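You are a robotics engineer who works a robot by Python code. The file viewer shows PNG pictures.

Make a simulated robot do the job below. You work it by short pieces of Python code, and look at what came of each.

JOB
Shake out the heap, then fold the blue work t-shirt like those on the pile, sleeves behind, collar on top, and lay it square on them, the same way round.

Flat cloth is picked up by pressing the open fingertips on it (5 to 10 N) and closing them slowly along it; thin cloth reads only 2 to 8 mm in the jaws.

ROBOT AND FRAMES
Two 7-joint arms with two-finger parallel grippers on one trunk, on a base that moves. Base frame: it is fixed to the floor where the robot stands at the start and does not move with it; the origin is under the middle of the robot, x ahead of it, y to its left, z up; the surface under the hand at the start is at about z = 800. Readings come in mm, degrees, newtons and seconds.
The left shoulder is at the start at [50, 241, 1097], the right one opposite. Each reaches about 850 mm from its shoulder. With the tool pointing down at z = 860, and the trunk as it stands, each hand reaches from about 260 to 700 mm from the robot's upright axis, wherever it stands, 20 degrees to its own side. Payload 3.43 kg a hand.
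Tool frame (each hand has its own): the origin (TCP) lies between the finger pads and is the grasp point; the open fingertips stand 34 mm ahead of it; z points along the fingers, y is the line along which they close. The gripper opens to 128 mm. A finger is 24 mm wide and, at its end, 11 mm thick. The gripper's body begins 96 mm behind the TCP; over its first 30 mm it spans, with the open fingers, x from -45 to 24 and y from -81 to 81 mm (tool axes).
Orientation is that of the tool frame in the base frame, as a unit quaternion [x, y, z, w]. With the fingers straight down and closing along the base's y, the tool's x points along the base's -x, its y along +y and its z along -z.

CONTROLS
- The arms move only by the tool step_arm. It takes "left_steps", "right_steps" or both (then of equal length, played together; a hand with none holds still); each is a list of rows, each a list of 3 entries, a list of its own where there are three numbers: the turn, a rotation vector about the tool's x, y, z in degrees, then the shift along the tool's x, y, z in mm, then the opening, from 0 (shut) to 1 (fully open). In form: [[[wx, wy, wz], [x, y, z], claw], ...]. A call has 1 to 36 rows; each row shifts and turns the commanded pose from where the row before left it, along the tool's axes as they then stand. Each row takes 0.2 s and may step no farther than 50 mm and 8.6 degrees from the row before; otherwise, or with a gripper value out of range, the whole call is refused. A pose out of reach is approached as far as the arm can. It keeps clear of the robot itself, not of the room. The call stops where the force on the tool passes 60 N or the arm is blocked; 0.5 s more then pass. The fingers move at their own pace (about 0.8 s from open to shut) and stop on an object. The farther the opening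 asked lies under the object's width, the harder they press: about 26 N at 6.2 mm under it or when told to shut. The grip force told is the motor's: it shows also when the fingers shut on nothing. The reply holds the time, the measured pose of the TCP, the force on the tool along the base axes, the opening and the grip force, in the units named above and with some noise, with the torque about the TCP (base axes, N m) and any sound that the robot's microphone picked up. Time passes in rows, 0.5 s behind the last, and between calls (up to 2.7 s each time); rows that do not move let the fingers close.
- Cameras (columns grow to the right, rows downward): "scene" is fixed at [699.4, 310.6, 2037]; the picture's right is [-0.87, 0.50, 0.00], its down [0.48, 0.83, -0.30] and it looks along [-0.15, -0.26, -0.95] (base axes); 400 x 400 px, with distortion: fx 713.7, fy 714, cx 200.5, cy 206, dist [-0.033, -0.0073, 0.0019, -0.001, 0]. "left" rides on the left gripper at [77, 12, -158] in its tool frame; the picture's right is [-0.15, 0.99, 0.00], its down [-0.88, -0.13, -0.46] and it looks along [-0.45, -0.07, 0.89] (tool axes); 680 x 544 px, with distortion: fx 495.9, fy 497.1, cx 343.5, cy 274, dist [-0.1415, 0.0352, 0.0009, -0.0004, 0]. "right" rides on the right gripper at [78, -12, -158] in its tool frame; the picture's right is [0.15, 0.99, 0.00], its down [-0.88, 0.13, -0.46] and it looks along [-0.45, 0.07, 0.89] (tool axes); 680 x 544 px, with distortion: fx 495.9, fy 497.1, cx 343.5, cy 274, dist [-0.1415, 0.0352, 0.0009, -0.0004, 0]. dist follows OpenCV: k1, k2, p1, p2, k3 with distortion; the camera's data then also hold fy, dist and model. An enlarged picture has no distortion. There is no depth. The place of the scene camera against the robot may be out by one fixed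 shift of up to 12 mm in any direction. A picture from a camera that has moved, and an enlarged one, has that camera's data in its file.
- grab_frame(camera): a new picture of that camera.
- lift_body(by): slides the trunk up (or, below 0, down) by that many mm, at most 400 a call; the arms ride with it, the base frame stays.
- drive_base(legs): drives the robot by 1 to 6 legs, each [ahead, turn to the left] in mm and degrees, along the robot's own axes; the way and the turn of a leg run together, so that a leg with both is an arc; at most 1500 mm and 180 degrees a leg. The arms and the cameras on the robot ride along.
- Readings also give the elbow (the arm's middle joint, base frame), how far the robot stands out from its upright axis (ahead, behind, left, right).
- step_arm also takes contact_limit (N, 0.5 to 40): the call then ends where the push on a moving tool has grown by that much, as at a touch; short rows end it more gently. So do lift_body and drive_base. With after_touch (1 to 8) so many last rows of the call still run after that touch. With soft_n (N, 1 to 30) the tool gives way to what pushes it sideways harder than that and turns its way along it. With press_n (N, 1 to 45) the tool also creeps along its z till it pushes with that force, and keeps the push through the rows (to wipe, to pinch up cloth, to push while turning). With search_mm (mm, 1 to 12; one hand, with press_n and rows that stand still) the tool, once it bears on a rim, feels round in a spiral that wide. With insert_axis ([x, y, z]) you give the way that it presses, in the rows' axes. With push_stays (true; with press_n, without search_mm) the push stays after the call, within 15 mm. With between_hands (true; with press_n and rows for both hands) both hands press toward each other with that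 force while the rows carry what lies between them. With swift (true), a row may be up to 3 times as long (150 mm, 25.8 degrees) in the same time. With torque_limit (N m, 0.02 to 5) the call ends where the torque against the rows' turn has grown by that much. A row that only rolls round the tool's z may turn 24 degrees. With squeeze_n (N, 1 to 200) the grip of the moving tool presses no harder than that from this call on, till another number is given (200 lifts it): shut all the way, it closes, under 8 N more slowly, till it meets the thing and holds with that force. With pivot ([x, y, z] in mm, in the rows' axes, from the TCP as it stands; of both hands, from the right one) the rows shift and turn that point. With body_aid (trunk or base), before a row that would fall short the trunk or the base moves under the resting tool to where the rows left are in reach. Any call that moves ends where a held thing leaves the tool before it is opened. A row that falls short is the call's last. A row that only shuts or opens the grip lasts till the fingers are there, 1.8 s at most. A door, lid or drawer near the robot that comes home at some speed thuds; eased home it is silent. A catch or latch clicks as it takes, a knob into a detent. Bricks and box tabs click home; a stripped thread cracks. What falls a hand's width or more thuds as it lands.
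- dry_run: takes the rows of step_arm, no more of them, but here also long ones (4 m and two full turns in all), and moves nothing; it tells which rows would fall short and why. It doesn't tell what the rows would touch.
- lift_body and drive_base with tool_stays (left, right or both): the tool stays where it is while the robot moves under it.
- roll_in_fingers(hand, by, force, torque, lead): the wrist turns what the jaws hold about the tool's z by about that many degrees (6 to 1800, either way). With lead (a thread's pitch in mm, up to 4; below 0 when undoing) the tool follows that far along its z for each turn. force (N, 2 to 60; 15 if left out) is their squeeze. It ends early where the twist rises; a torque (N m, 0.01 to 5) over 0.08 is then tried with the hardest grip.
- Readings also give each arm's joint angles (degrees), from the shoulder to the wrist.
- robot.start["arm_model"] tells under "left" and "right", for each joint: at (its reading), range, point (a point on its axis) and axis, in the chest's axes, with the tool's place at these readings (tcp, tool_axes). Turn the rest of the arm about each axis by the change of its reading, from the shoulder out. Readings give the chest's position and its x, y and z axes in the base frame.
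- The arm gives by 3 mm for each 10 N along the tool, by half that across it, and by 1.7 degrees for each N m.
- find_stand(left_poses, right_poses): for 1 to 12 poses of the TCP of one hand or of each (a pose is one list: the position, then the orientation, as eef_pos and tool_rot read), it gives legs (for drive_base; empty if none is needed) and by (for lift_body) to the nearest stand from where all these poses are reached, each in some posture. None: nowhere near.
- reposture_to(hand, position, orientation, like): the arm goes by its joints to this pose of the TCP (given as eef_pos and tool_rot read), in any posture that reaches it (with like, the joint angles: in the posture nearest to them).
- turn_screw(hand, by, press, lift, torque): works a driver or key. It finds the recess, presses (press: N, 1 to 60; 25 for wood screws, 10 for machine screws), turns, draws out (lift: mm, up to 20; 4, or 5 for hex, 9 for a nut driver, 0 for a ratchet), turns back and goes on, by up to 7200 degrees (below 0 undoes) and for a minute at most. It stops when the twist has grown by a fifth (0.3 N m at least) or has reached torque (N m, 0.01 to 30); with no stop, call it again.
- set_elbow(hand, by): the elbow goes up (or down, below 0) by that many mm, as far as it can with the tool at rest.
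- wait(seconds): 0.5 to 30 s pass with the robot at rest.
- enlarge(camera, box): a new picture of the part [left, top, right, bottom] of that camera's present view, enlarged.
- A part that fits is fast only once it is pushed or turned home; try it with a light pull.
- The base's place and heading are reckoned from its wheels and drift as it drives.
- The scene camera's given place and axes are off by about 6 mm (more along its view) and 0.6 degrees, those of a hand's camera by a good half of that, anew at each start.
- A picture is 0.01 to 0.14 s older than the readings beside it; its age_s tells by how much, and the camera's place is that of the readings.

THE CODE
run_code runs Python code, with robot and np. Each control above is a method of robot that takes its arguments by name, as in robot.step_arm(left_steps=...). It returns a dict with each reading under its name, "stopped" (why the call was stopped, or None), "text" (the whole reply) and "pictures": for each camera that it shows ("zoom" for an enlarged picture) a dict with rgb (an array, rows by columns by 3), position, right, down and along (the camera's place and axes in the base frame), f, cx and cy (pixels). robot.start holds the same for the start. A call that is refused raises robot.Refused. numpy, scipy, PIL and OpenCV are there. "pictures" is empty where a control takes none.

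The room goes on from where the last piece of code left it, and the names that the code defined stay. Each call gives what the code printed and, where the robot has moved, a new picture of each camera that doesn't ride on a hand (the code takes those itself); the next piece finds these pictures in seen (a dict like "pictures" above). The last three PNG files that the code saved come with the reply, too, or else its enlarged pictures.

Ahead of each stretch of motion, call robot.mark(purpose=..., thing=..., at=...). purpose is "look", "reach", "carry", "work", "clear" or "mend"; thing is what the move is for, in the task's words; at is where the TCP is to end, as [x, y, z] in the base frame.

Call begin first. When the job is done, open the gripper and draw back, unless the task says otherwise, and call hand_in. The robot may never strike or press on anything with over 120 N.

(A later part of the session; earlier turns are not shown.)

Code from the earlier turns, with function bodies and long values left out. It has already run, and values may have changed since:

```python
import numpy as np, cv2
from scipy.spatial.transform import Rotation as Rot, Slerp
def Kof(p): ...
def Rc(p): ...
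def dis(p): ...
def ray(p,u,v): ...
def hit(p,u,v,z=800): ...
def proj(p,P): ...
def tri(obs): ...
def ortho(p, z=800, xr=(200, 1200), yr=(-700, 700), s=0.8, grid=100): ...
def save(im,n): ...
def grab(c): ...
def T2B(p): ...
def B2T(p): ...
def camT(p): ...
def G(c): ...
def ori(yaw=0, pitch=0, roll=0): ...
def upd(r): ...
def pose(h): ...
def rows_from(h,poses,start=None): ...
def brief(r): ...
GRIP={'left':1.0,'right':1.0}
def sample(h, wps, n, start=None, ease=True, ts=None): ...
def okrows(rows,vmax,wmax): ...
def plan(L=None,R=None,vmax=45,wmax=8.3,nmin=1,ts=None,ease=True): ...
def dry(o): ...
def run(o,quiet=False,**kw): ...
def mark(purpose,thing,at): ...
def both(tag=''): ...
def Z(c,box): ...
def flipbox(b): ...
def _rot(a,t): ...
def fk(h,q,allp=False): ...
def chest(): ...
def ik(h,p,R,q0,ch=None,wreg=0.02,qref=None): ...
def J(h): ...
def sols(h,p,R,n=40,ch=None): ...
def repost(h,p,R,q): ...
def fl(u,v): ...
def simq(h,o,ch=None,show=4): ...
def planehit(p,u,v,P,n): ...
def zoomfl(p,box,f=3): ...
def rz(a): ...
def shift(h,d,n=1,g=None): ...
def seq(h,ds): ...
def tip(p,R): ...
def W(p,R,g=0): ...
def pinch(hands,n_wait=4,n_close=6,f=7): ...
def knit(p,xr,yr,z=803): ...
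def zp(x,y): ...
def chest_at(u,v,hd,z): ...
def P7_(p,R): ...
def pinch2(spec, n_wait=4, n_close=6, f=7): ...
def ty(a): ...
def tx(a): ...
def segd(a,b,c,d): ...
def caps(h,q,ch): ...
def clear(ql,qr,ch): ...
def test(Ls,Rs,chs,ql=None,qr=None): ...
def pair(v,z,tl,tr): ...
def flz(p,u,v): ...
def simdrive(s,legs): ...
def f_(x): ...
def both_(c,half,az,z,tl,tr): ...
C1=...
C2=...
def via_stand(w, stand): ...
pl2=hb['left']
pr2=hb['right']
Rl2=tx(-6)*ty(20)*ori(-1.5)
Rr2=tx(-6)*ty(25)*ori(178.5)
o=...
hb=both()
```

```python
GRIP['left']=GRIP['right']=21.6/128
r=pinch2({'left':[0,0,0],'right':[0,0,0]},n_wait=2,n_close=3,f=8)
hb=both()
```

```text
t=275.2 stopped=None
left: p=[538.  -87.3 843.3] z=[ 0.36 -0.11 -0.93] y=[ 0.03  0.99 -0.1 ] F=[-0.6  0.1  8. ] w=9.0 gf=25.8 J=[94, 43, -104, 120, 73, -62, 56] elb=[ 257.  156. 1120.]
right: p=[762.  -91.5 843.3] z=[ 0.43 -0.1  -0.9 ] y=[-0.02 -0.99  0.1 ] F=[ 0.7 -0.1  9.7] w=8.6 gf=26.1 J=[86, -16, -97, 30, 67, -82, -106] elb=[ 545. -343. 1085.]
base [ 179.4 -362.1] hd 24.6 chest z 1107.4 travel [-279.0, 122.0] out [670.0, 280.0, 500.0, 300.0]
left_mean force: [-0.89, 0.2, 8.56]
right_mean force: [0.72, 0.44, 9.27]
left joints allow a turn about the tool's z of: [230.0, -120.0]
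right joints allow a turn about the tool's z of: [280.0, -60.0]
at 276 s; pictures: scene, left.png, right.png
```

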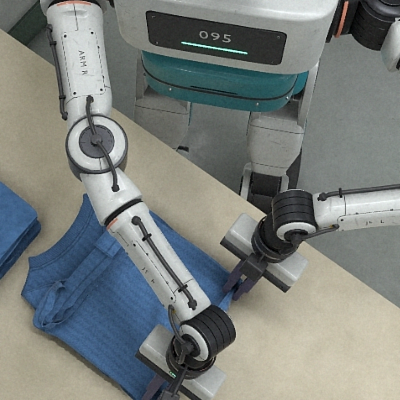

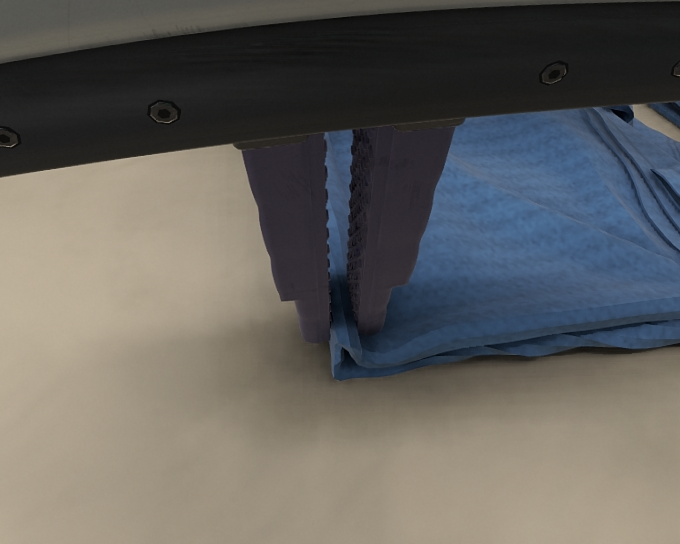

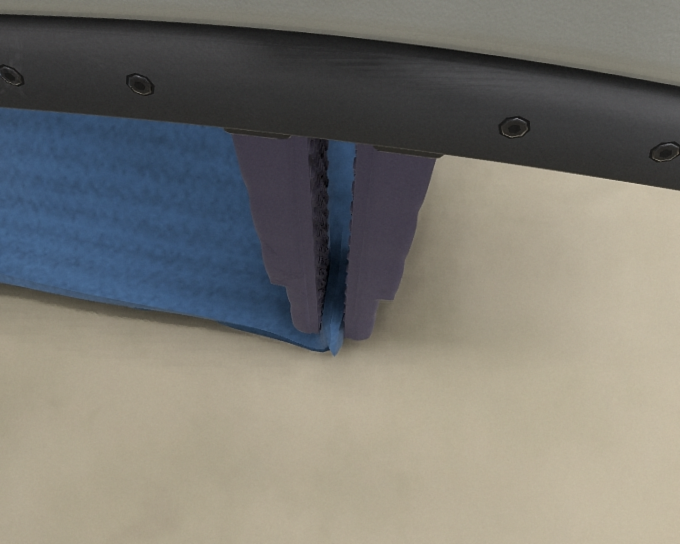

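```python
tL=pose('left')[0]+pose('left')[1].apply([0,0,34]); tR=pose('right')[0]+pose('right')[1].apply([0,0,34]); print(tL,tR,np.linalg.norm(tL-tR))
half=113.5
def bw(c,az,z,Tl,Tr): return both_(c,half,az,z,Tl*ori(az),Tr*ori(az+180))
try:
    print(len(C1),len(C2))
    for w in C1+C2: print([ (x[0].round(),x[1].apply([0,0,1]).round(2),x[1].apply([0,1,0]).round(2)) for x in w])
except Exception as e: print(e)
A1=[bw((655,-150),-3,930,tx(-6)*ty(24),tx(-6)*ty(29)),
    bw((662,-250),-10,1090,tx(-3)*ty(32),tx(-3)*ty(36)),
    bw((675,-310),-22,1215,ty(42),ty(46))]
ch0=chest()
test([a[0] for a in A1],[a[1] for a in A1],[ch0]*3,J('left'),J('right'))
o=plan(L=[a[0] for a in A1],R=[a[1] for a in A1],vmax=32); dry(o)
simq('left',o); simq('right',o)
```

```text
[550.17 -90.97 811.75] [776.64 -94.78 812.81] 226.505503072549
3 5
[(array([523., -85., 840.]), array([ 0.34,  0.  , -0.94]), array([0., 1., 0.])), (array([746., -85., 838.]), array([ 0.47,  0.  , -0.88]), array([-0., -1., -0.]))]
[(array([ 524., -180., 1012.]), array([ 0.31,  0.  , -0.95]), array([0.08, 1.  , 0.03])), (array([ 747., -200., 1011.]), array([ 0.41,  0.  , -0.91]), array([-0.08, -1.  , -0.04]))]
[(array([ 541., -291., 1197.]), array([ 0.37,  0.  , -0.93]), array([0.32, 0.94, 0.13])), (array([ 752., -369., 1196.]), array([ 0.42,  0.  , -0.91]), array([-0.31, -0.94, -0.14]))]
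[(array([ 613., -357., 1216.]), array([ 0.64,  0.  , -0.77]), array([0.63, 0.57, 0.53])), (array([ 743., -543., 1216.]), array([ 0.64,  0.  , -0.77]), array([-0.63, -0.57, -0.53]))]
[(array([ 839., -432., 1213.]), array([ 0.93,  0.  , -0.37]), array([0.37, 0.09, 0.92])), (array([ 858., -658., 1213.]), array([ 0.93, -0.  , -0.37]), array([-0.37, -0.09, -0.92]))]
[(array([ 982., -450., 1191.]), array([ 0.98, -0.  , -0.17]), array([0.17, 0.  , 0.98])), (array([ 982., -678., 1191.]), array([ 0.98,  0.  , -0.17]), array([-0.17,  0.  , -0.98]))]
[(array([ 791., -450., 1027.]), array([ 0.87,  0.  , -0.5 ]), array([0.5 , 0.  , 0.87])), (array([ 791., -678., 1027.]), array([ 0.87,  0.  , -0.5 ]), array([-0.5 ,  0.  , -0.87]))]
[(array([ 640., -450.,  897.]), array([ 0.67, -0.  , -0.74]), array([0.74, 0.  , 0.67])), (array([ 640., -678.,  897.]), array([ 0.67,  0.  , -0.74]), array([-0.74,  0.  , -0.67]))]
  [ 528. -141.  961.] [107.  38. -94. 125.  86. -72.  64.] 0 | [ 99.   3. -93.  65.  69. -95. -94.] 0 clear (78, 113)
  [ 532. -229. 1119.] [125.  21. -81. 114.  99. -83.  64.] 0 | [ 113.   24.  -84.   88.   74. -106.  -89.] 0 clear (76, 54)
  [ 547. -267. 1240.] [136.  12. -75.  97. 100. -89.  47.] 0 | [ 124.   35.  -78.   94.   72. -111.  -85.] 0 clear (65, 14)
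dry 19 : left hand would fall short: row 17, 19 (row 17: the arm would meet the robot's body; short by 20.0 mm and 3.0 degrees; the last pose is in reach with the trunk moved by -100.0 mm; with body_aid the robot looks for a place from which the rows are in reach)
left 3 [ 530. -117.  911.] [101.  41. -98. 124.  80. -68.  61.] 0.0 [ 263.  149. 1154.]
left 7 [ 528. -164. 1002.] [112.  33. -90. 124.  89. -75.  65.] 0.0 [ 284.  121. 1208.]
left 11 [ 531. -220. 1100.] [123.  22. -82. 116.  97. -82.  65.] 0.0 [ 302.   70. 1269.]
left 15 [ 539. -254. 1190.] [131.  15. -77. 105. 100. -87.  55.] 0.0 [ 299.   27. 1313.]
left 18 [ 547. -267. 1240.] [136.  12. -75.  97.  99. -89.  47.] 0.0 [ 294.    5. 1331.]
right 3 [ 754. -127.  915.] [ 94.  -3. -95.  55.  68. -91. -96.] 0.0 [ 588. -400. 1129.]
right 7 [ 752. -186. 1009.] [103.  10. -91.  75.  71. -99. -90.] 0.0 [ 610. -467. 1179.]
right 11 [ 754. -260. 1106.] [ 112.   23.  -85.   87.   74. -105.  -88.] 0.0 [ 612. -540. 1220.]
right 15 [ 755. -321. 1192.] [ 120.   31.  -81.   93.   74. -109.  -85.] 0.0 [ 599. -594. 1248.]
right 18 [ 756. -353. 1239.] [ 124.   35.  -79.   94.   73. -111.  -85.] 0.0 [ 588. -617. 1260.]
at 276 s; pictures: scene
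```

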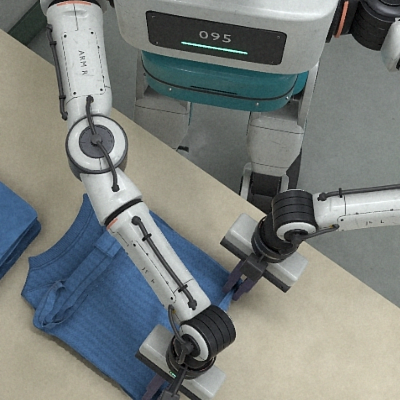

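```python
A1=[bw((662,-150),-3,930,tx(-6)*ty(22),tx(-6)*ty(27)),
    bw((672,-230),-9,1090,tx(-3)*ty(26),tx(-3)*ty(31)),
    bw((715,-275),-24,1215,ty(34),ty(38))]
test([a[0] for a in A1],[a[1] for a in A1],[ch0]*3,J('left'),J('right'))
oA=plan(L=[a[0] for a in A1],R=[a[1] for a in A1],vmax=32); dry(oA)
ql=J('left');qr=J('right')
for a in A1:
    ql=ik('left',a[0][0],a[0][1],ql)[0]; qr=ik('right',a[1][0],a[1][1],qr)[0]
for stand in [(195,-360,-10),(195,-360,-16)]:
    ch=chest_at(*stand,1107)
    b0=np.array([179.4,-362.1,0]); d=rz(stand[2]-24.6)
    ride=[(np.array([stand[0],stand[1],0])+d.apply(w[0]-b0),d*w[1],0) for w in A1[-1]]
    print(stand,[x[0].round() for x in ride])
    vc=-578
    A2=[ride,bw((860,vc),-84,1205,ty(62),ty(62)),bw((1012,vc),-90,1195,ty(76),ty(76)),bw((940,vc),-90,1110,ty(70),ty(70)),bw((820,vc),-90,1010,ty(60),ty(60)),bw((655,vc),-90,872,ty(45),ty(45))]
    test([a[0] for a in A2],[a[1] for a in A2],[ch]*len(A2),ql,qr)
```

```text
[ 536. -141.  961.] [107.  36. -94. 121.  88. -72.  61.] 0 | [ 98.   2. -92.  61.  71. -95. -97.] 0 clear (78, 124)
  [ 545. -211. 1121.] [123.  21. -82. 106. 103. -86.  57.] 0 | [ 113.   19.  -84.   76.   76. -105.  -95.] 0 clear (76, 93)
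  [ 592. -229. 1243.] [132.  10. -78.  82. 103. -92.  30.] 0 | [ 123.   26.  -80.   71.   74. -108.  -93.] 0 clear (77, 93)
dry 18 : every row is in reach
(195, -360, -10) [array([ 611., -485., 1243.]), array([ 727., -677., 1242.])]
  [ 611. -485. 1243.] [133.  10. -77.  83. 103. -93.  31.] 0 | [ 123.   26.  -80.   73.   75. -109.  -92.] 0 clear (78, 86)
  [ 818. -465. 1221.] [ 131.    2. -104.   73.   71.  -79.   -3.] 0 | [104.  39. -69.  81.  63. -68. -63.] 0 clear (126, 149)
  [ 979. -464. 1203.] [ 116.   -8. -115.   39.   58.  -54.  -14.] 0 | [ 97.  22. -70.  49.  54. -39. -65.] 0 clear (127, 157)
  [ 908. -464. 1122.] [ 119.    0. -117.   69.   54.  -65.    3.] 0 | [ 89.  37. -71.  79.  46. -49. -50.] 0 clear (127, 177)
  [ 791. -464. 1027.] [ 119.    2. -116.   93.   58.  -77.   19.] 0 | [ 82.  54. -73. 108.  45. -59. -39.] 0 clear (127, 162)
  [ 631. -464.  896.] [ 111.   -5. -114.  111.   64.  -85.   40.] 0 | [ 72.  73. -80. 134.  43. -62. -29.] 0 clear (127, 75)
(195, -360, -16) [array([ 595., -528., 1243.]), array([ 691., -731., 1242.])]
  [ 595. -528. 1243.] [133.  10. -77.  83. 103. -93.  31.] 0 | [ 123.   26.  -80.   73.   75. -109.  -92.] 0 clear (78, 86)
  [ 818. -465. 1221.] [ 132.   10. -106.   80.   70.  -83.    0.] 0 | [104.  29. -69.  74.  64. -66. -66.] 0 clear (126, 167)
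  [ 979. -464. 1203.] [ 119.    4. -117.   53.   54.  -59.   -8.] 0 | [ 99.   8. -69.  33.  61. -35. -76.] 0 clear (127, 186)
  [ 908. -464. 1122.] [ 120.    9. -118.   77.   52.  -70.    6.] 0 | [ 89.  26. -70.  70.  47. -46. -54.] 0 clear (127, 200)
  [ 791. -464. 1027.] [ 120.   10. -116.  100.   57.  -81.   22.] 0 | [ 81.  44. -72. 102.  45. -58. -42.] 0 clear (127, 169)
  [ 631. -464.  896.] [ 110.    1. -114.  116.   64.  -90.   43.] 0 | [ 71.  63. -78. 129.  44. -63. -33.] 0 clear (127, 79)
at 276 s; pictures: scene
```

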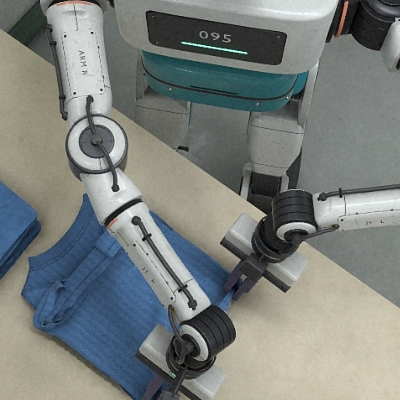

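```python
mark('carry','folded blue work t-shirt',A1[-1][0][0])
r=run(oA)
hb=both()
S=G('scene')
```

```text
t=279.6 stopped=None
left: p=[ 595.4 -230.1 1237. ] z=[ 0.56  0.   -0.83] y=[0.34 0.91 0.23] F=[0.4 1.7 0.6] w=8.2 gf=25.3 J=[132, 10, -78, 83, 102, -92, 31] elb=[ 316.    2. 1315.]
right: p=[ 798.7 -321.9 1236. ] z=[ 0.61 -0.01 -0.79] y=[-0.33 -0.91 -0.25] F=[-0.2  1.9 -3.1] w=7.2 gf=26.3 J=[124, 26, -84, 73, 77, -106, -92] elb=[ 588. -572. 1271.]
base [ 179.4 -362.1] hd 24.6 chest z 1107.3 travel [-279.0, 122.0] out [620.0, 280.0, 340.0, 430.0]
left joints allow a turn about the tool's z of: [200.0, -160.0]
right joints allow a turn about the tool's z of: [260.0, -80.0]
at 280 s; pictures: scene, left.png, right.png
```

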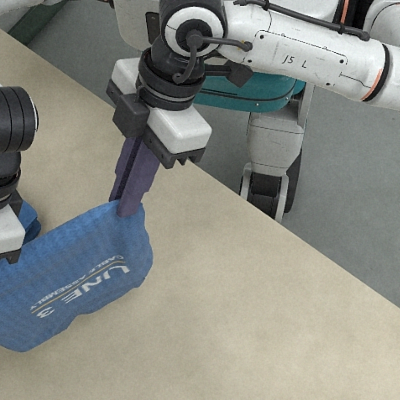

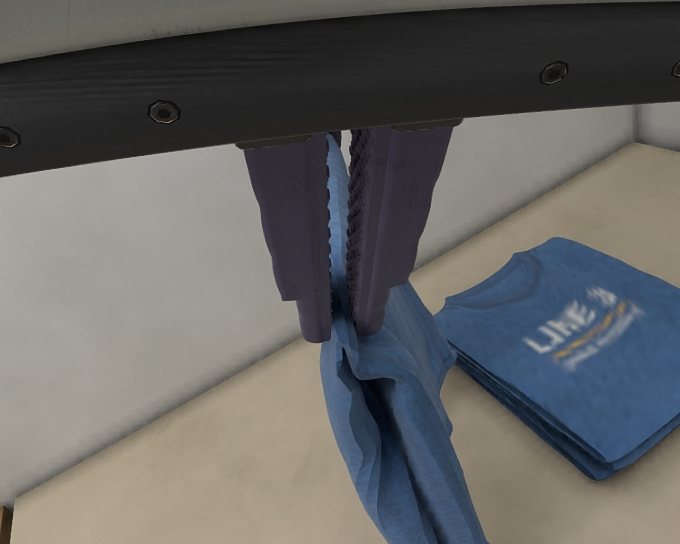

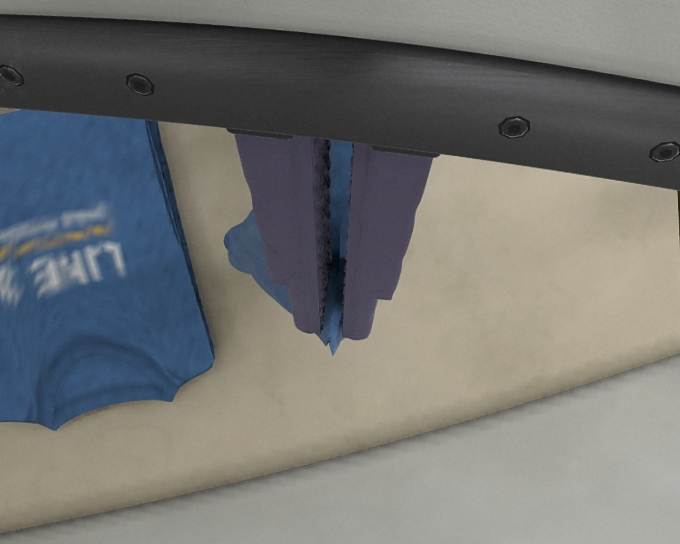

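```python
pl3=hb['left']; pr3=hb['right']
zs=Z('scene',[0,180,200,380]); save(zs['rgb'],'z.png')
save(np.hstack([ortho(pl3,z=847,xr=(560,1060),yr=(-780,-330),s=1.2,grid=50),ortho(pr3,z=847,xr=(560,1060),yr=(-780,-330),s=1.2,grid=50)]),'o.png')
print('near-left',hit(pl3,*fl(607,463),z=847).round(),'left shoulder',tri([(pl3,*fl(436,316)),(pr3,*fl(213,365))]))
print('collar tip L',tri([(pl3,*fl(446,297)),(pr3,*fl(172,401))]),'collar tip R',tri([(pl3,*fl(514,253)),(pr3,*fl(56,430))]))
```

```text
near-left [ 640. -440.  847.] left shoulder (array([ 942.72, -444.02,  863.82]), [np.float64(6.734604088268401), np.float64(6.734604088268641)])
collar tip L (array([ 984.54, -500.46,  842.64]), [np.float64(0.9049152159933722), np.float64(0.9049152159934876)]) collar tip R (array([ 984.8 , -646.06,  842.66]), [np.float64(1.184271882214449), np.float64(1.1842718822142688)])
at 281 s; pictures: z.png, o.png
```

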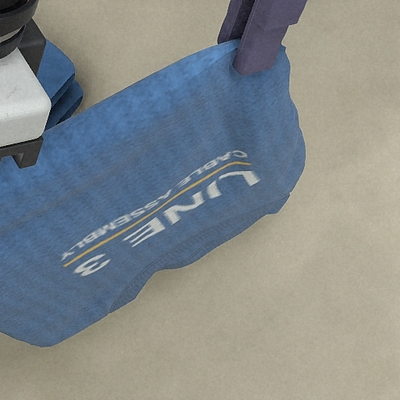

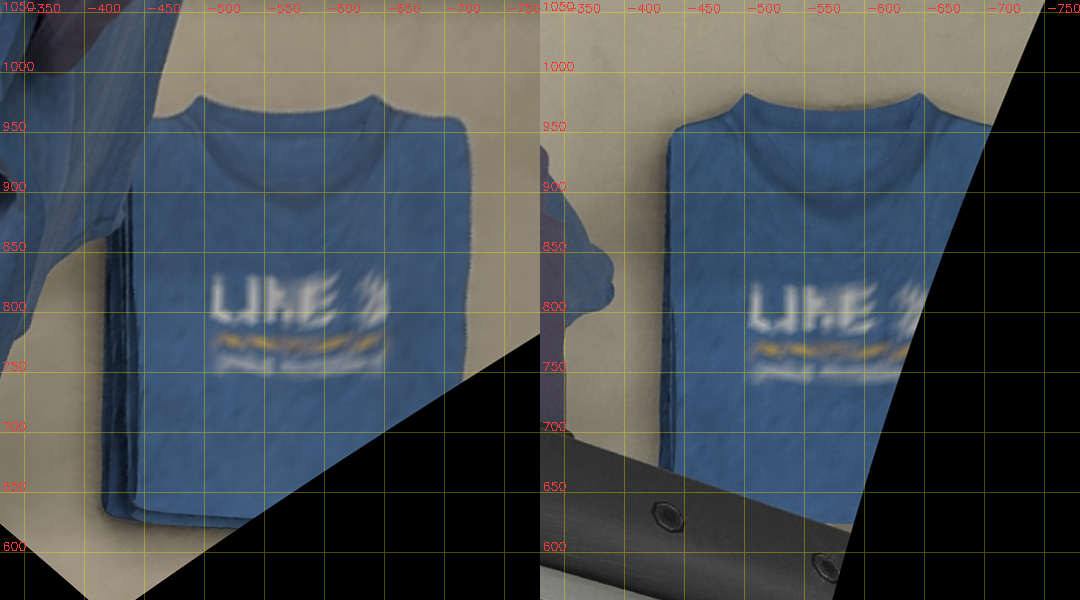

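```python
mark('carry','folded blue work t-shirt',[611,-485,1237])
r=brief(robot.drive_base(legs=[[12,-35]]))
hb=both(); pl4=hb['left']; pr4=hb['right']
S=G('scene')
```

```text
t=283.2 stopped=None
left: p=[ 609.5 -489.3 1236.8] z=[ 0.45 -0.31 -0.84] y=[0.8  0.55 0.23] F=[1.3 1.2 0.5] w=7.8 gf=24.4 J=[131, 10, -77, 82, 102, -93, 30] elb=[ 511. -140. 1315.]
right: p=[ 725.3 -680.  1235.3] z=[ 0.5  -0.35 -0.79] y=[-0.79 -0.56 -0.25] F=[ 1.5  0.4 -1.4] w=7.0 gf=25.8 J=[124, 26, -84, 72, 77, -106, -92] elb=[ 410. -767. 1271.]
base [ 189.6 -359.9] hd -9.9 chest z 1107.4 travel [-279.0, 122.0] out [620.0, 280.0, 340.0, 430.0]
at 284 s; pictures: scene, left.png, right.png
```

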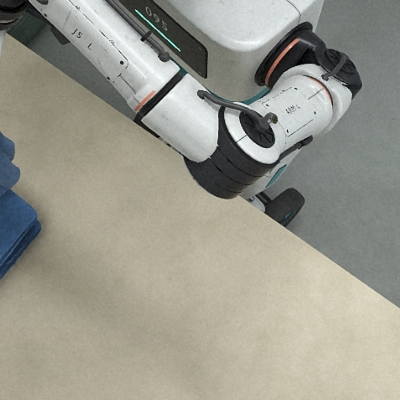

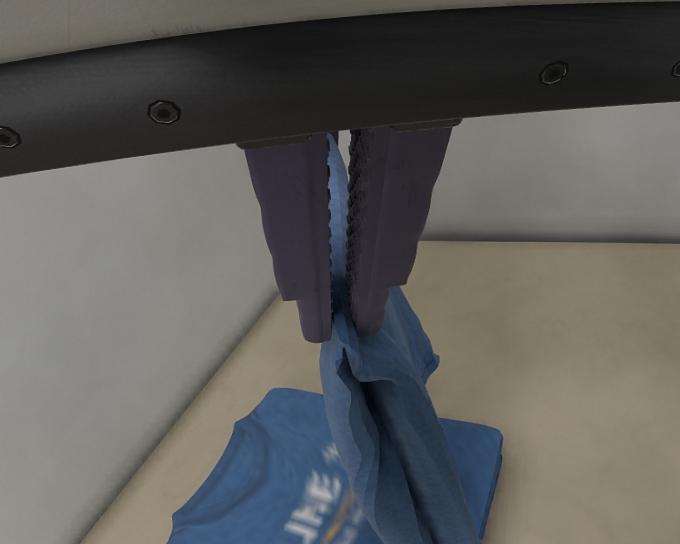

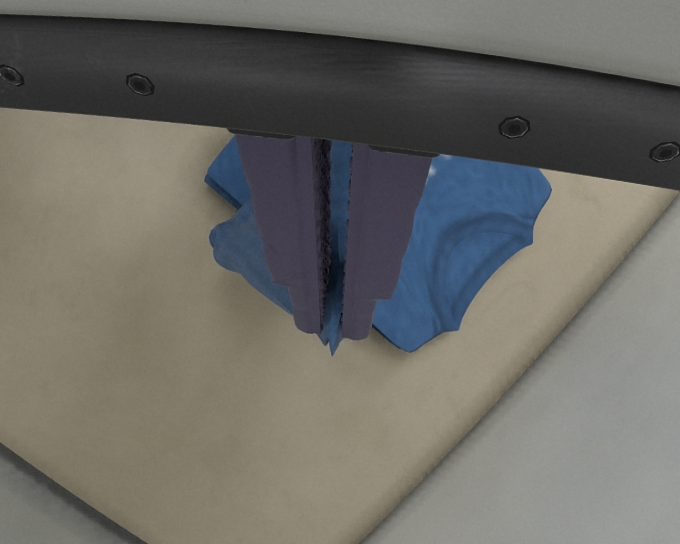

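```python
save(np.hstack([ortho(pl4,z=845,xr=(560,1060),yr=(-780,-330),s=1.2,grid=50),ortho(pr4,z=845,xr=(560,1060),yr=(-780,-330),s=1.2,grid=50)]),'o.png')
print('collar tip L',tri([(pl4,*fl(172,514)),(pr4,*fl(532,244))]),'collar tip R',tri([(pl4,*fl(235,423)),(pr4,*fl(458,330))]))
print('right shoulder',tri([(pl4,*fl(274,388)),(pr4,*fl(410,351))]),'near right',tri([(pl4,*fl(502,431)),(pr4,*fl(205,179))]))
for n,p,xy in [('tipL',pl4,(172,514)),('tipL',pr4,(532,244)),('tipR',pl4,(235,423)),('tipR',pr4,(458,330)),('nr',pl4,(502,431)),('nr',pr4,(205,179)),('shL',pr4,(551,190))]: print(n,hit(p,*fl(*xy),z=845).round())
zs=Z('scene',[0,100,130,300]); save(zs['rgb'],'z.png')
save(zoomfl(pr4,(170,100,400,380),3),'z2.png')
```

```text
collar tip L (array([ 993.55, -489.96,  834.3 ]), [np.float64(1.8961170464793131), np.float64(1.8961170464792898)]) collar tip R (array([ 994.52, -637.22,  834.35]), [np.float64(1.5374275532115738), np.float64(1.5374275532117674)])
right shoulder (array([ 955.08, -697.65,  851.17]), [np.float64(1.0373003518651618), np.float64(1.0373003518650217)]) near right (array([ 638.07, -706.11,  838.87]), [np.float64(0.5078251324484444), np.float64(0.5078251324484911)])
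tipL [ 986. -487.  845.]
tipL [ 986. -495.  845.]
tipR [ 986. -631.  845.]
tipR [ 987. -639.  845.]
nr [ 636. -702.  845.]
nr [ 639. -706.  845.]
shL [ 957. -429.  845.]
at 285 s; pictures: o.png, z.png, z2.png
```

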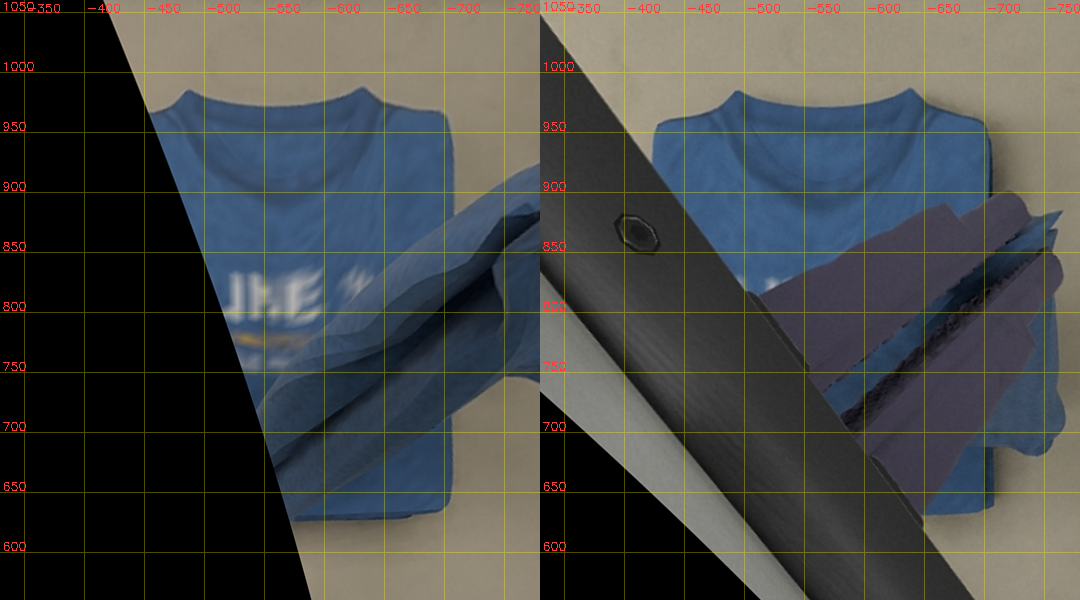

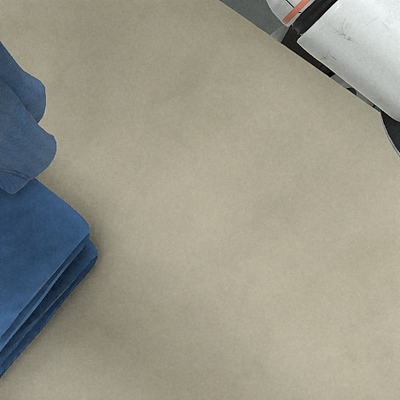

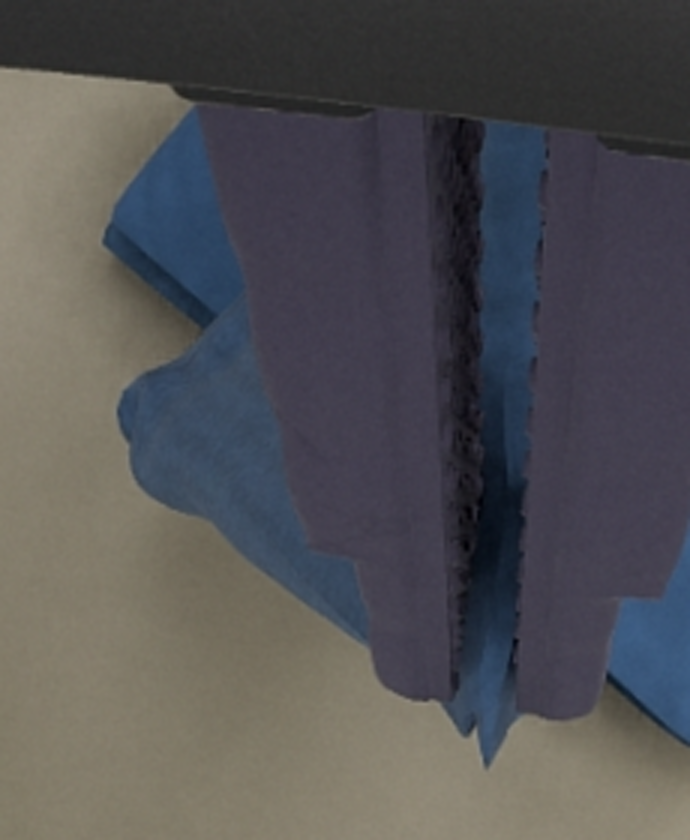

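```python
vc=-571
B1=[bw((790,-580),-76,1207,ty(52),ty(53)),bw((900,vc),-88,1203,ty(66),ty(66)),bw((1008,vc),-90,1198,ty(74),ty(74))]
oB=plan(L=[a[0] for a in B1],R=[a[1] for a in B1],vmax=28,wmax=6)
if dry(oB):
    simq('left',oB,show=5); simq('right',oB,show=5)
    # spacing along the way
    pa,Ra=pose('left'); pb,Rb=pose('right'); sp=[]
    for l,rr in zip(oB['left_steps'],oB['right_steps']):
        pa=pa+Ra.apply(l[1]); Ra=Ra*Rot.from_rotvec(l[0],degrees=True); pb=pb+Rb.apply(rr[1]); Rb=Rb*Rot.from_rotvec(rr[0],degrees=True)
        sp.append((round(np.linalg.norm(pa+Ra.apply([0,0,34])-pb-Rb.apply([0,0,34]))),round((pa+Ra.apply([0,0,34]))[2]-(pb+Rb.apply([0,0,34]))[2])))
    print(sp)
```

```text
dry 22 : every row is in reach
left 4 [ 646. -482. 1235.] [133.   6. -83.  80.  95. -95.  20.] 0.0 [ 504. -156. 1322.]
left 9 [ 723. -471. 1229.] [133.   3. -93.  76.  82. -92.   6.] 0.0 [ 504. -175. 1319.]
left 14 [ 844. -458. 1219.] [ 127.    3. -104.   69.   67.  -76.   -8.] 0.0 [ 527. -179. 1291.]
left 19 [ 946. -458. 1210.] [ 118.   -4. -109.   47.   58.  -61.  -16.] 0.0 [ 545. -217. 1246.]
left 21 [ 975. -457. 1207.] [ 114.   -8. -110.   36.   58.  -55.  -21.] 0.0 [ 547. -239. 1226.]
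right 4 [ 736. -687. 1234.] [121.  33. -79.  78.  77. -98. -84.] 0.0 [ 397. -799. 1251.]
right 9 [ 775. -690. 1229.] [115.  39. -75.  81.  75. -83. -75.] 0.0 [ 392. -825. 1217.]
right 14 [ 855. -685. 1219.] [106.  37. -74.  77.  64. -63. -60.] 0.0 [ 413. -819. 1184.]
right 19 [ 946. -684. 1210.] [101.  25. -75.  56.  58. -46. -62.] 0.0 [ 457. -769. 1169.]
right 21 [ 975. -684. 1207.] [101.  20. -74.  45.  59. -40. -67.] 0.0 [ 472. -742. 1168.]
[(225, 0), (225, 0), (225, 0), (225, 0), (225, 0), (225, 0), (225, 0), (225, 0), (225, 0), (225, 0), (226, 0), (226, -1), (227, -1), (227, 0), (227, 0), (227, 0), (227, 0), (227, 0), (227, 0), (227, 0), (227, 0), (227, 0)]
at 285 s; pictures: scene
```

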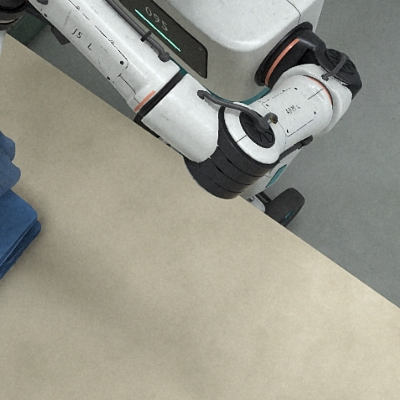

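```python
mark('carry','folded blue work t-shirt',B1[-1][0][0])
r=run(oB)
hb=both(); pl5=hb['left']; pr5=hb['right']
```

```text
t=290.3 stopped=None
left: p=[ 975.  -457.2 1207.1] z=[ 0.96 -0.   -0.28] y=[ 0.28 -0.    0.96] F=[-2.  -2.4  0.6] w=7.4 gf=23.2 J=[114, -7, -109, 36, 56, -55, -21] elb=[ 548. -236. 1225.]
right: p=[ 975.5 -684.8 1206.2] z=[ 0.96 -0.   -0.28] y=[-0.28  0.   -0.96] F=[ 0.6  2.  -0.9] w=6.8 gf=25.4 J=[100, 19, -73, 45, 58, -40, -67] elb=[ 474. -741. 1165.]
base [ 189.7 -359.8] hd -9.9 chest z 1106.6 travel [-279.0, 122.0] out [870.0, 280.0, 300.0, 390.0]
left joints allow a turn about the tool's z of: [150.0, -200.0]
right joints allow a turn about the tool's z of: [290.0, -110.0]
at 291 s; pictures: scene, left.png, right.png
```

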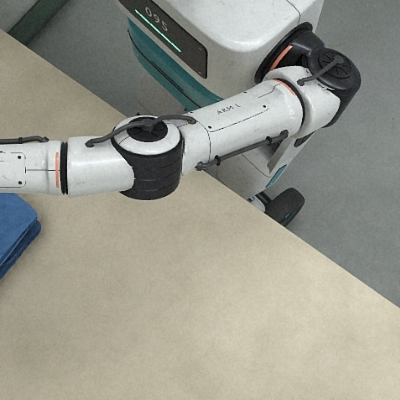

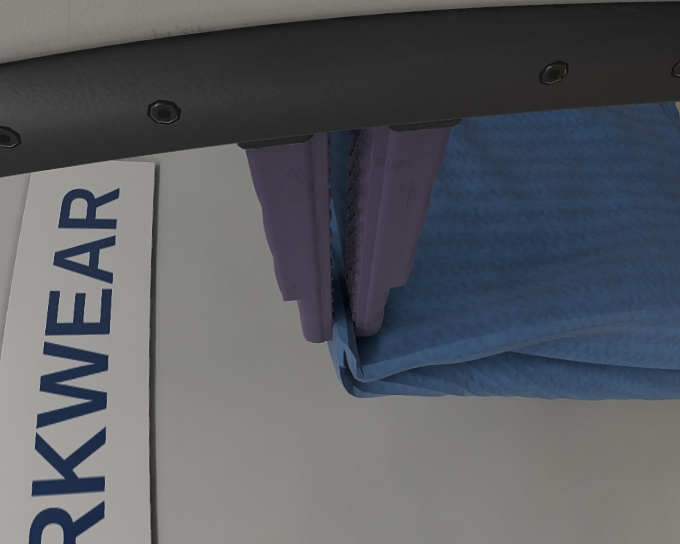

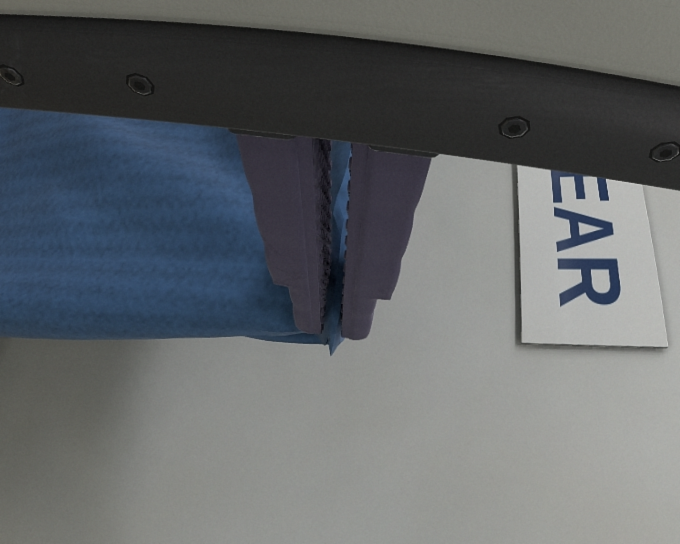

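```python
B2=[bw((975,vc),-90,1150,ty(72),ty(72)),bw((900,vc),-90,1086,ty(67),ty(67)),bw((820,vc),-90,1020,ty(61),ty(61)),bw((725,vc),-90,938,ty(53),ty(53))]
oC=plan(L=[a[0] for a in B2],R=[a[1] for a in B2],vmax=22,wmax=6)
if dry(oC):
    mark('carry','folded blue work t-shirt',B2[-1][0][0])
    r=run(oC)
    hb=both(); pl6=hb['left']; pr6=hb['right']
```

```text
dry 21 : every row is in reach
t=297.2 stopped=None
left: p=[ 698.3 -459.4  958.9] z=[ 0.8  0.  -0.6] y=[0.6 0.  0.8] F=[-0.9 -4.   1. ] w=7.2 gf=22.6 J=[112, 2, -111, 106, 57, -87, 28] elb=[ 564. -189. 1218.]
right: p=[ 697.6 -684.7  959.1] z=[ 0.8  0.  -0.6] y=[-0.6 -0.  -0.8] F=[ 3.   1.6 -0.5] w=6.8 gf=25.3 J=[81, 65, -81, 124, 43, -61, -30] elb=[ 300. -900. 1086.]
base [ 189.7 -359.8] hd -9.9 chest z 1106.8 travel [-279.0, 122.0] out [590.0, 280.0, 300.0, 580.0]
left joints allow a turn about the tool's z of: [210.0, -180.0]
right joints allow a turn about the tool's z of: [290.0, -170.0]
at 298 s; pictures: scene, left.png, right.png
```

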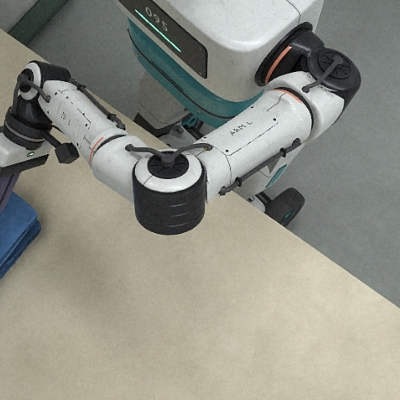

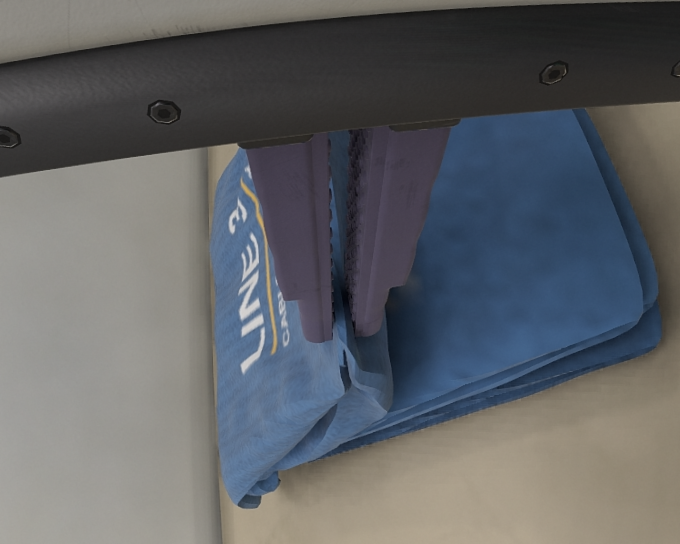

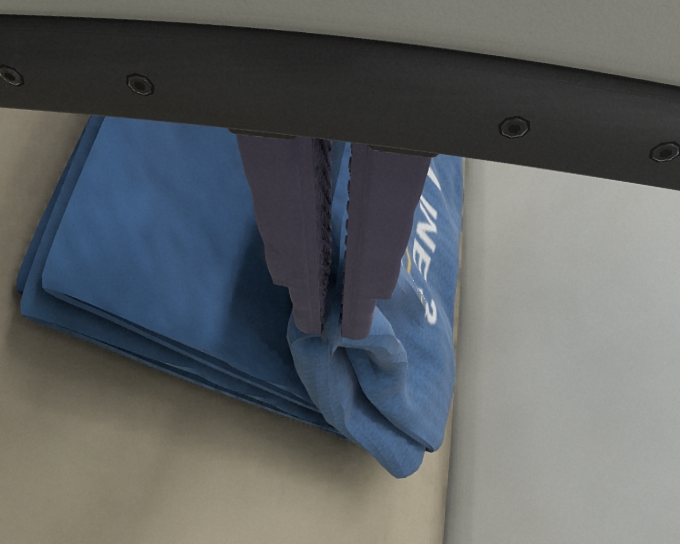

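```python
def view(p,eye_dir_up=[0,0,1],f=600,size=(800,700),look=None):
    # re-render a hand picture upright, looking at 'look'
    o=np.array(p['position']); a=np.array(look,float)-o; a/=np.linalg.norm(a)
    rt=np.cross(a,eye_dir_up); rt/=np.linalg.norm(rt); dn=np.cross(a,rt)
    X,Y=np.meshgrid(np.arange(size[0])-size[0]/2,np.arange(size[1])-size[1]/2)
    D=a[None,:]+X.ravel()[:,None]/f*rt+Y.ravel()[:,None]/f*dn
    uv=proj(p,o+D*100).astype(np.float32)
    im=cv2.remap(np.ascontiguousarray(p['rgb']),uv[:,0].reshape(X.shape),uv[:,1].reshape(X.shape),cv2.INTER_CUBIC)
    return im,dict(position=o,right=rt,down=dn,along=a,f=f,cx=size[0]/2,cy=size[1]/2,rgb=im)
va,ca=view(pl6,look=[820,-470,860],f=900); vb,cb=view(pr6,look=[820,-660,860],f=900)
def draw(im,c,P,col):
    uv=proj(c,P); 
    for a,b in zip(uv[:-1],uv[1:]): cv2.line(im,tuple(int(x) for x in a),tuple(int(x) for x in b),col,1)
for im,c in ((va,ca),(vb,cb)):
    for z,col in ((845,(255,255,0)),(870,(255,0,0))):
        draw(im,c,[[637,-426,z],[962,-426,z],[988,-490,z],[988,-637,z],[962,-705,z],[637,-705,z],[637,-426,z]],col)
save(va,'a.png'); save(vb,'b.png')
```

```text
at 298 s; pictures: a.png, b.png
```

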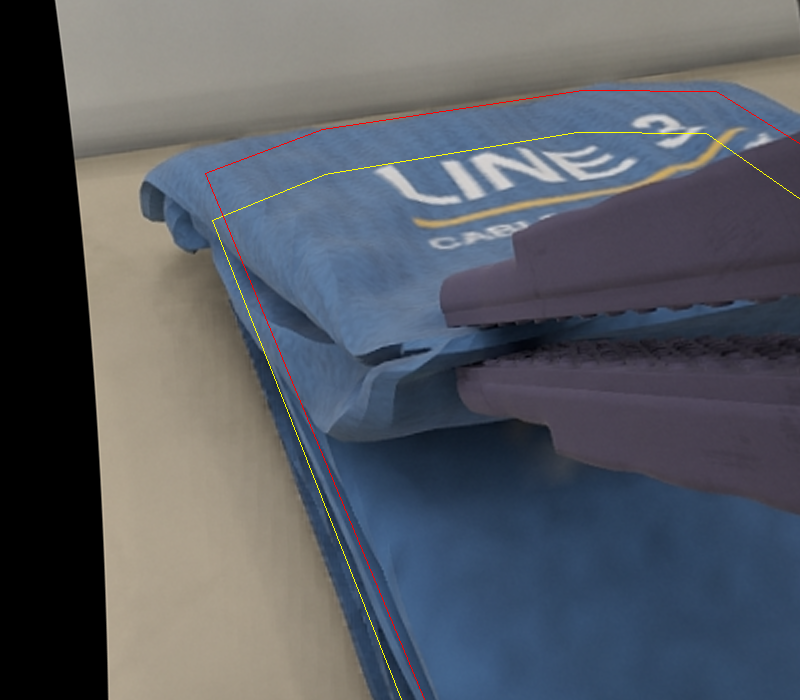

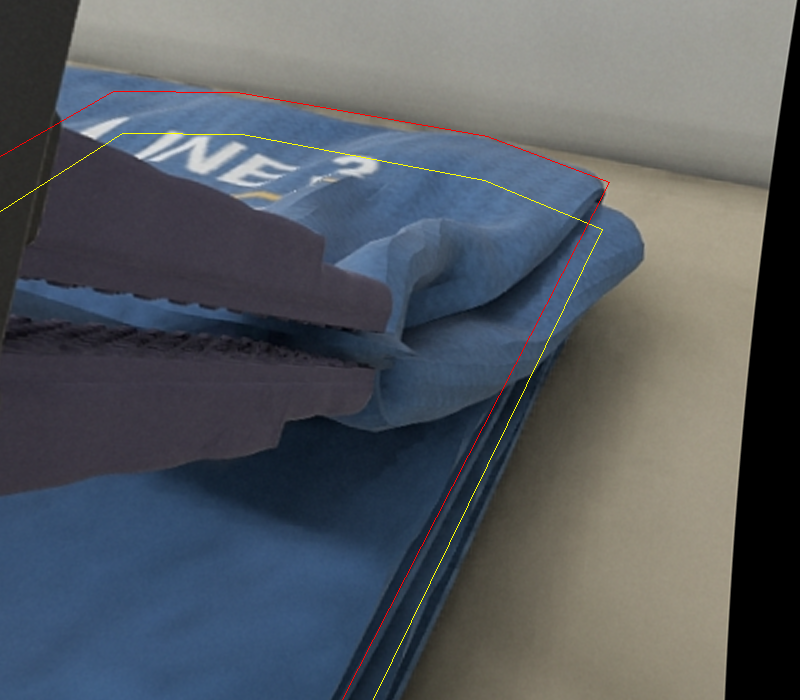

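```python
save(cv2.resize(va[60:300,330:780],None,fx=2,fy=2,interpolation=cv2.INTER_CUBIC),'a.png'); save(cv2.resize(vb[60:300,20:470],None,fx=2,fy=2,interpolation=cv2.INTER_CUBIC),'b.png')
for n,a,b in [('N',(515,172),(200,150)),('E',(590,162),(255,168)),('3',(668,128),(355,168)),('I',(462,183),(152,140))]:
    try: print(n,tri([(ca,*a),(cb,*b)]))
    except Exception as e: print(e)
```

```text
N (array([ 877.19, -540.99,  892.27]), [np.float64(0.7045836604139997), np.float64(0.7045836604138701)])
E (array([ 871.03, -572.36,  893.44]), [np.float64(0.057172334558522005), np.float64(0.05717233455842492)])
3 (array([ 879.76, -614.7 ,  897.88]), [np.float64(0.2399836076405356), np.float64(0.23998360764039467)])
I (array([ 876.06, -516.79,  892.63]), [np.float64(1.0927434772034539), np.float64(1.0927434772034688)])
at 298 s; pictures: a.png, b.png
```

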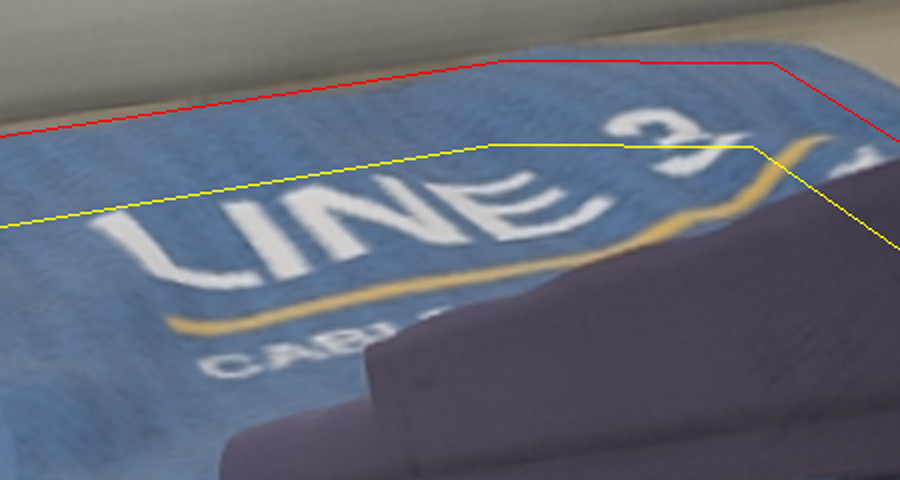

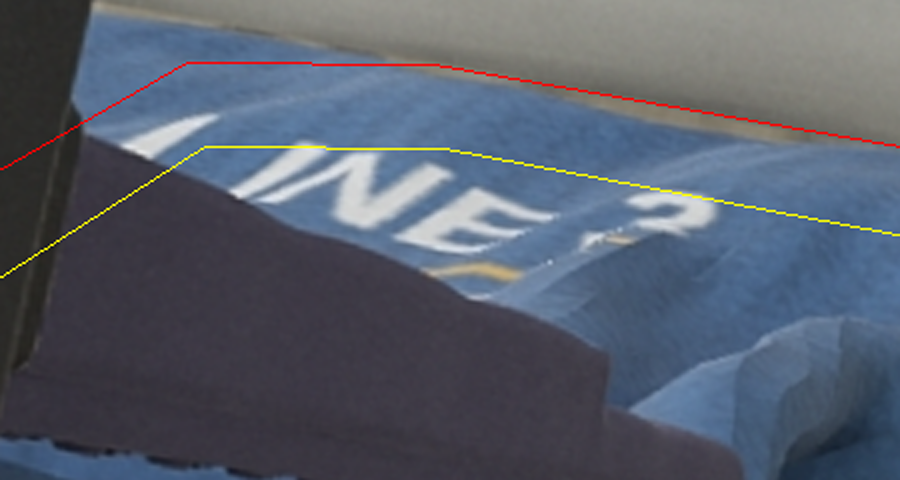

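```python
B3=[bw((685,vc),-90,897,ty(50),ty(50)),bw((652,vc),-90,869,ty(47),ty(47))]
oD=plan(L=[a[0] for a in B3],R=[a[1] for a in B3],vmax=13,wmax=6)
if dry(oD):
    mark('carry','folded blue work t-shirt',B3[-1][0][0])
    r=run(oD)
    hb=both(); pl7=hb['left']; pr7=hb['right']
    def outl(im,c,zs=((845,(255,255,0)),(870,(255,0,0)))):
        for z,col in zs: draw(im,c,[[637,-426,z],[962,-426,z],[988,-490,z],[988,-637,z],[962,-705,z],[637,-705,z],[637,-426,z]],col)
        return im
    va,ca=view(pl7,look=[760,-480,860],f=800); vb,cb=view(pr7,look=[760,-650,860],f=800)
    save(outl(va.copy(),ca),'a.png'); save(outl(vb.copy(),cb),'b.png')
```

```text
dry 10 : every row is in reach
t=302.9 stopped=None
left: p=[ 628.1 -458.1  894.1] z=[ 0.74 -0.   -0.67] y=[0.67 0.   0.74] F=[ 1.9 -2.2  7.1] w=7.6 gf=23.5 J=[106, -3, -112, 112, 58, -91, 39] elb=[ 569. -216. 1187.]
right: p=[ 627.8 -683.9  894.7] z=[ 0.74  0.   -0.67] y=[-0.67  0.01 -0.74] F=[4.3 0.6 3.6] w=6.8 gf=25.8 J=[73, 72, -84, 135, 36, -61, -24] elb=[ 257. -911. 1075.]
base [ 189.8 -359.8] hd -9.9 chest z 1106.6 travel [-279.0, 122.0] out [520.0, 280.0, 300.0, 590.0]
left joints allow a turn about the tool's z of: [140.0, -160.0]
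right joints allow a turn about the tool's z of: [280.0, -170.0]
at 303 s; pictures: scene, right.png, a.png, b.png
```

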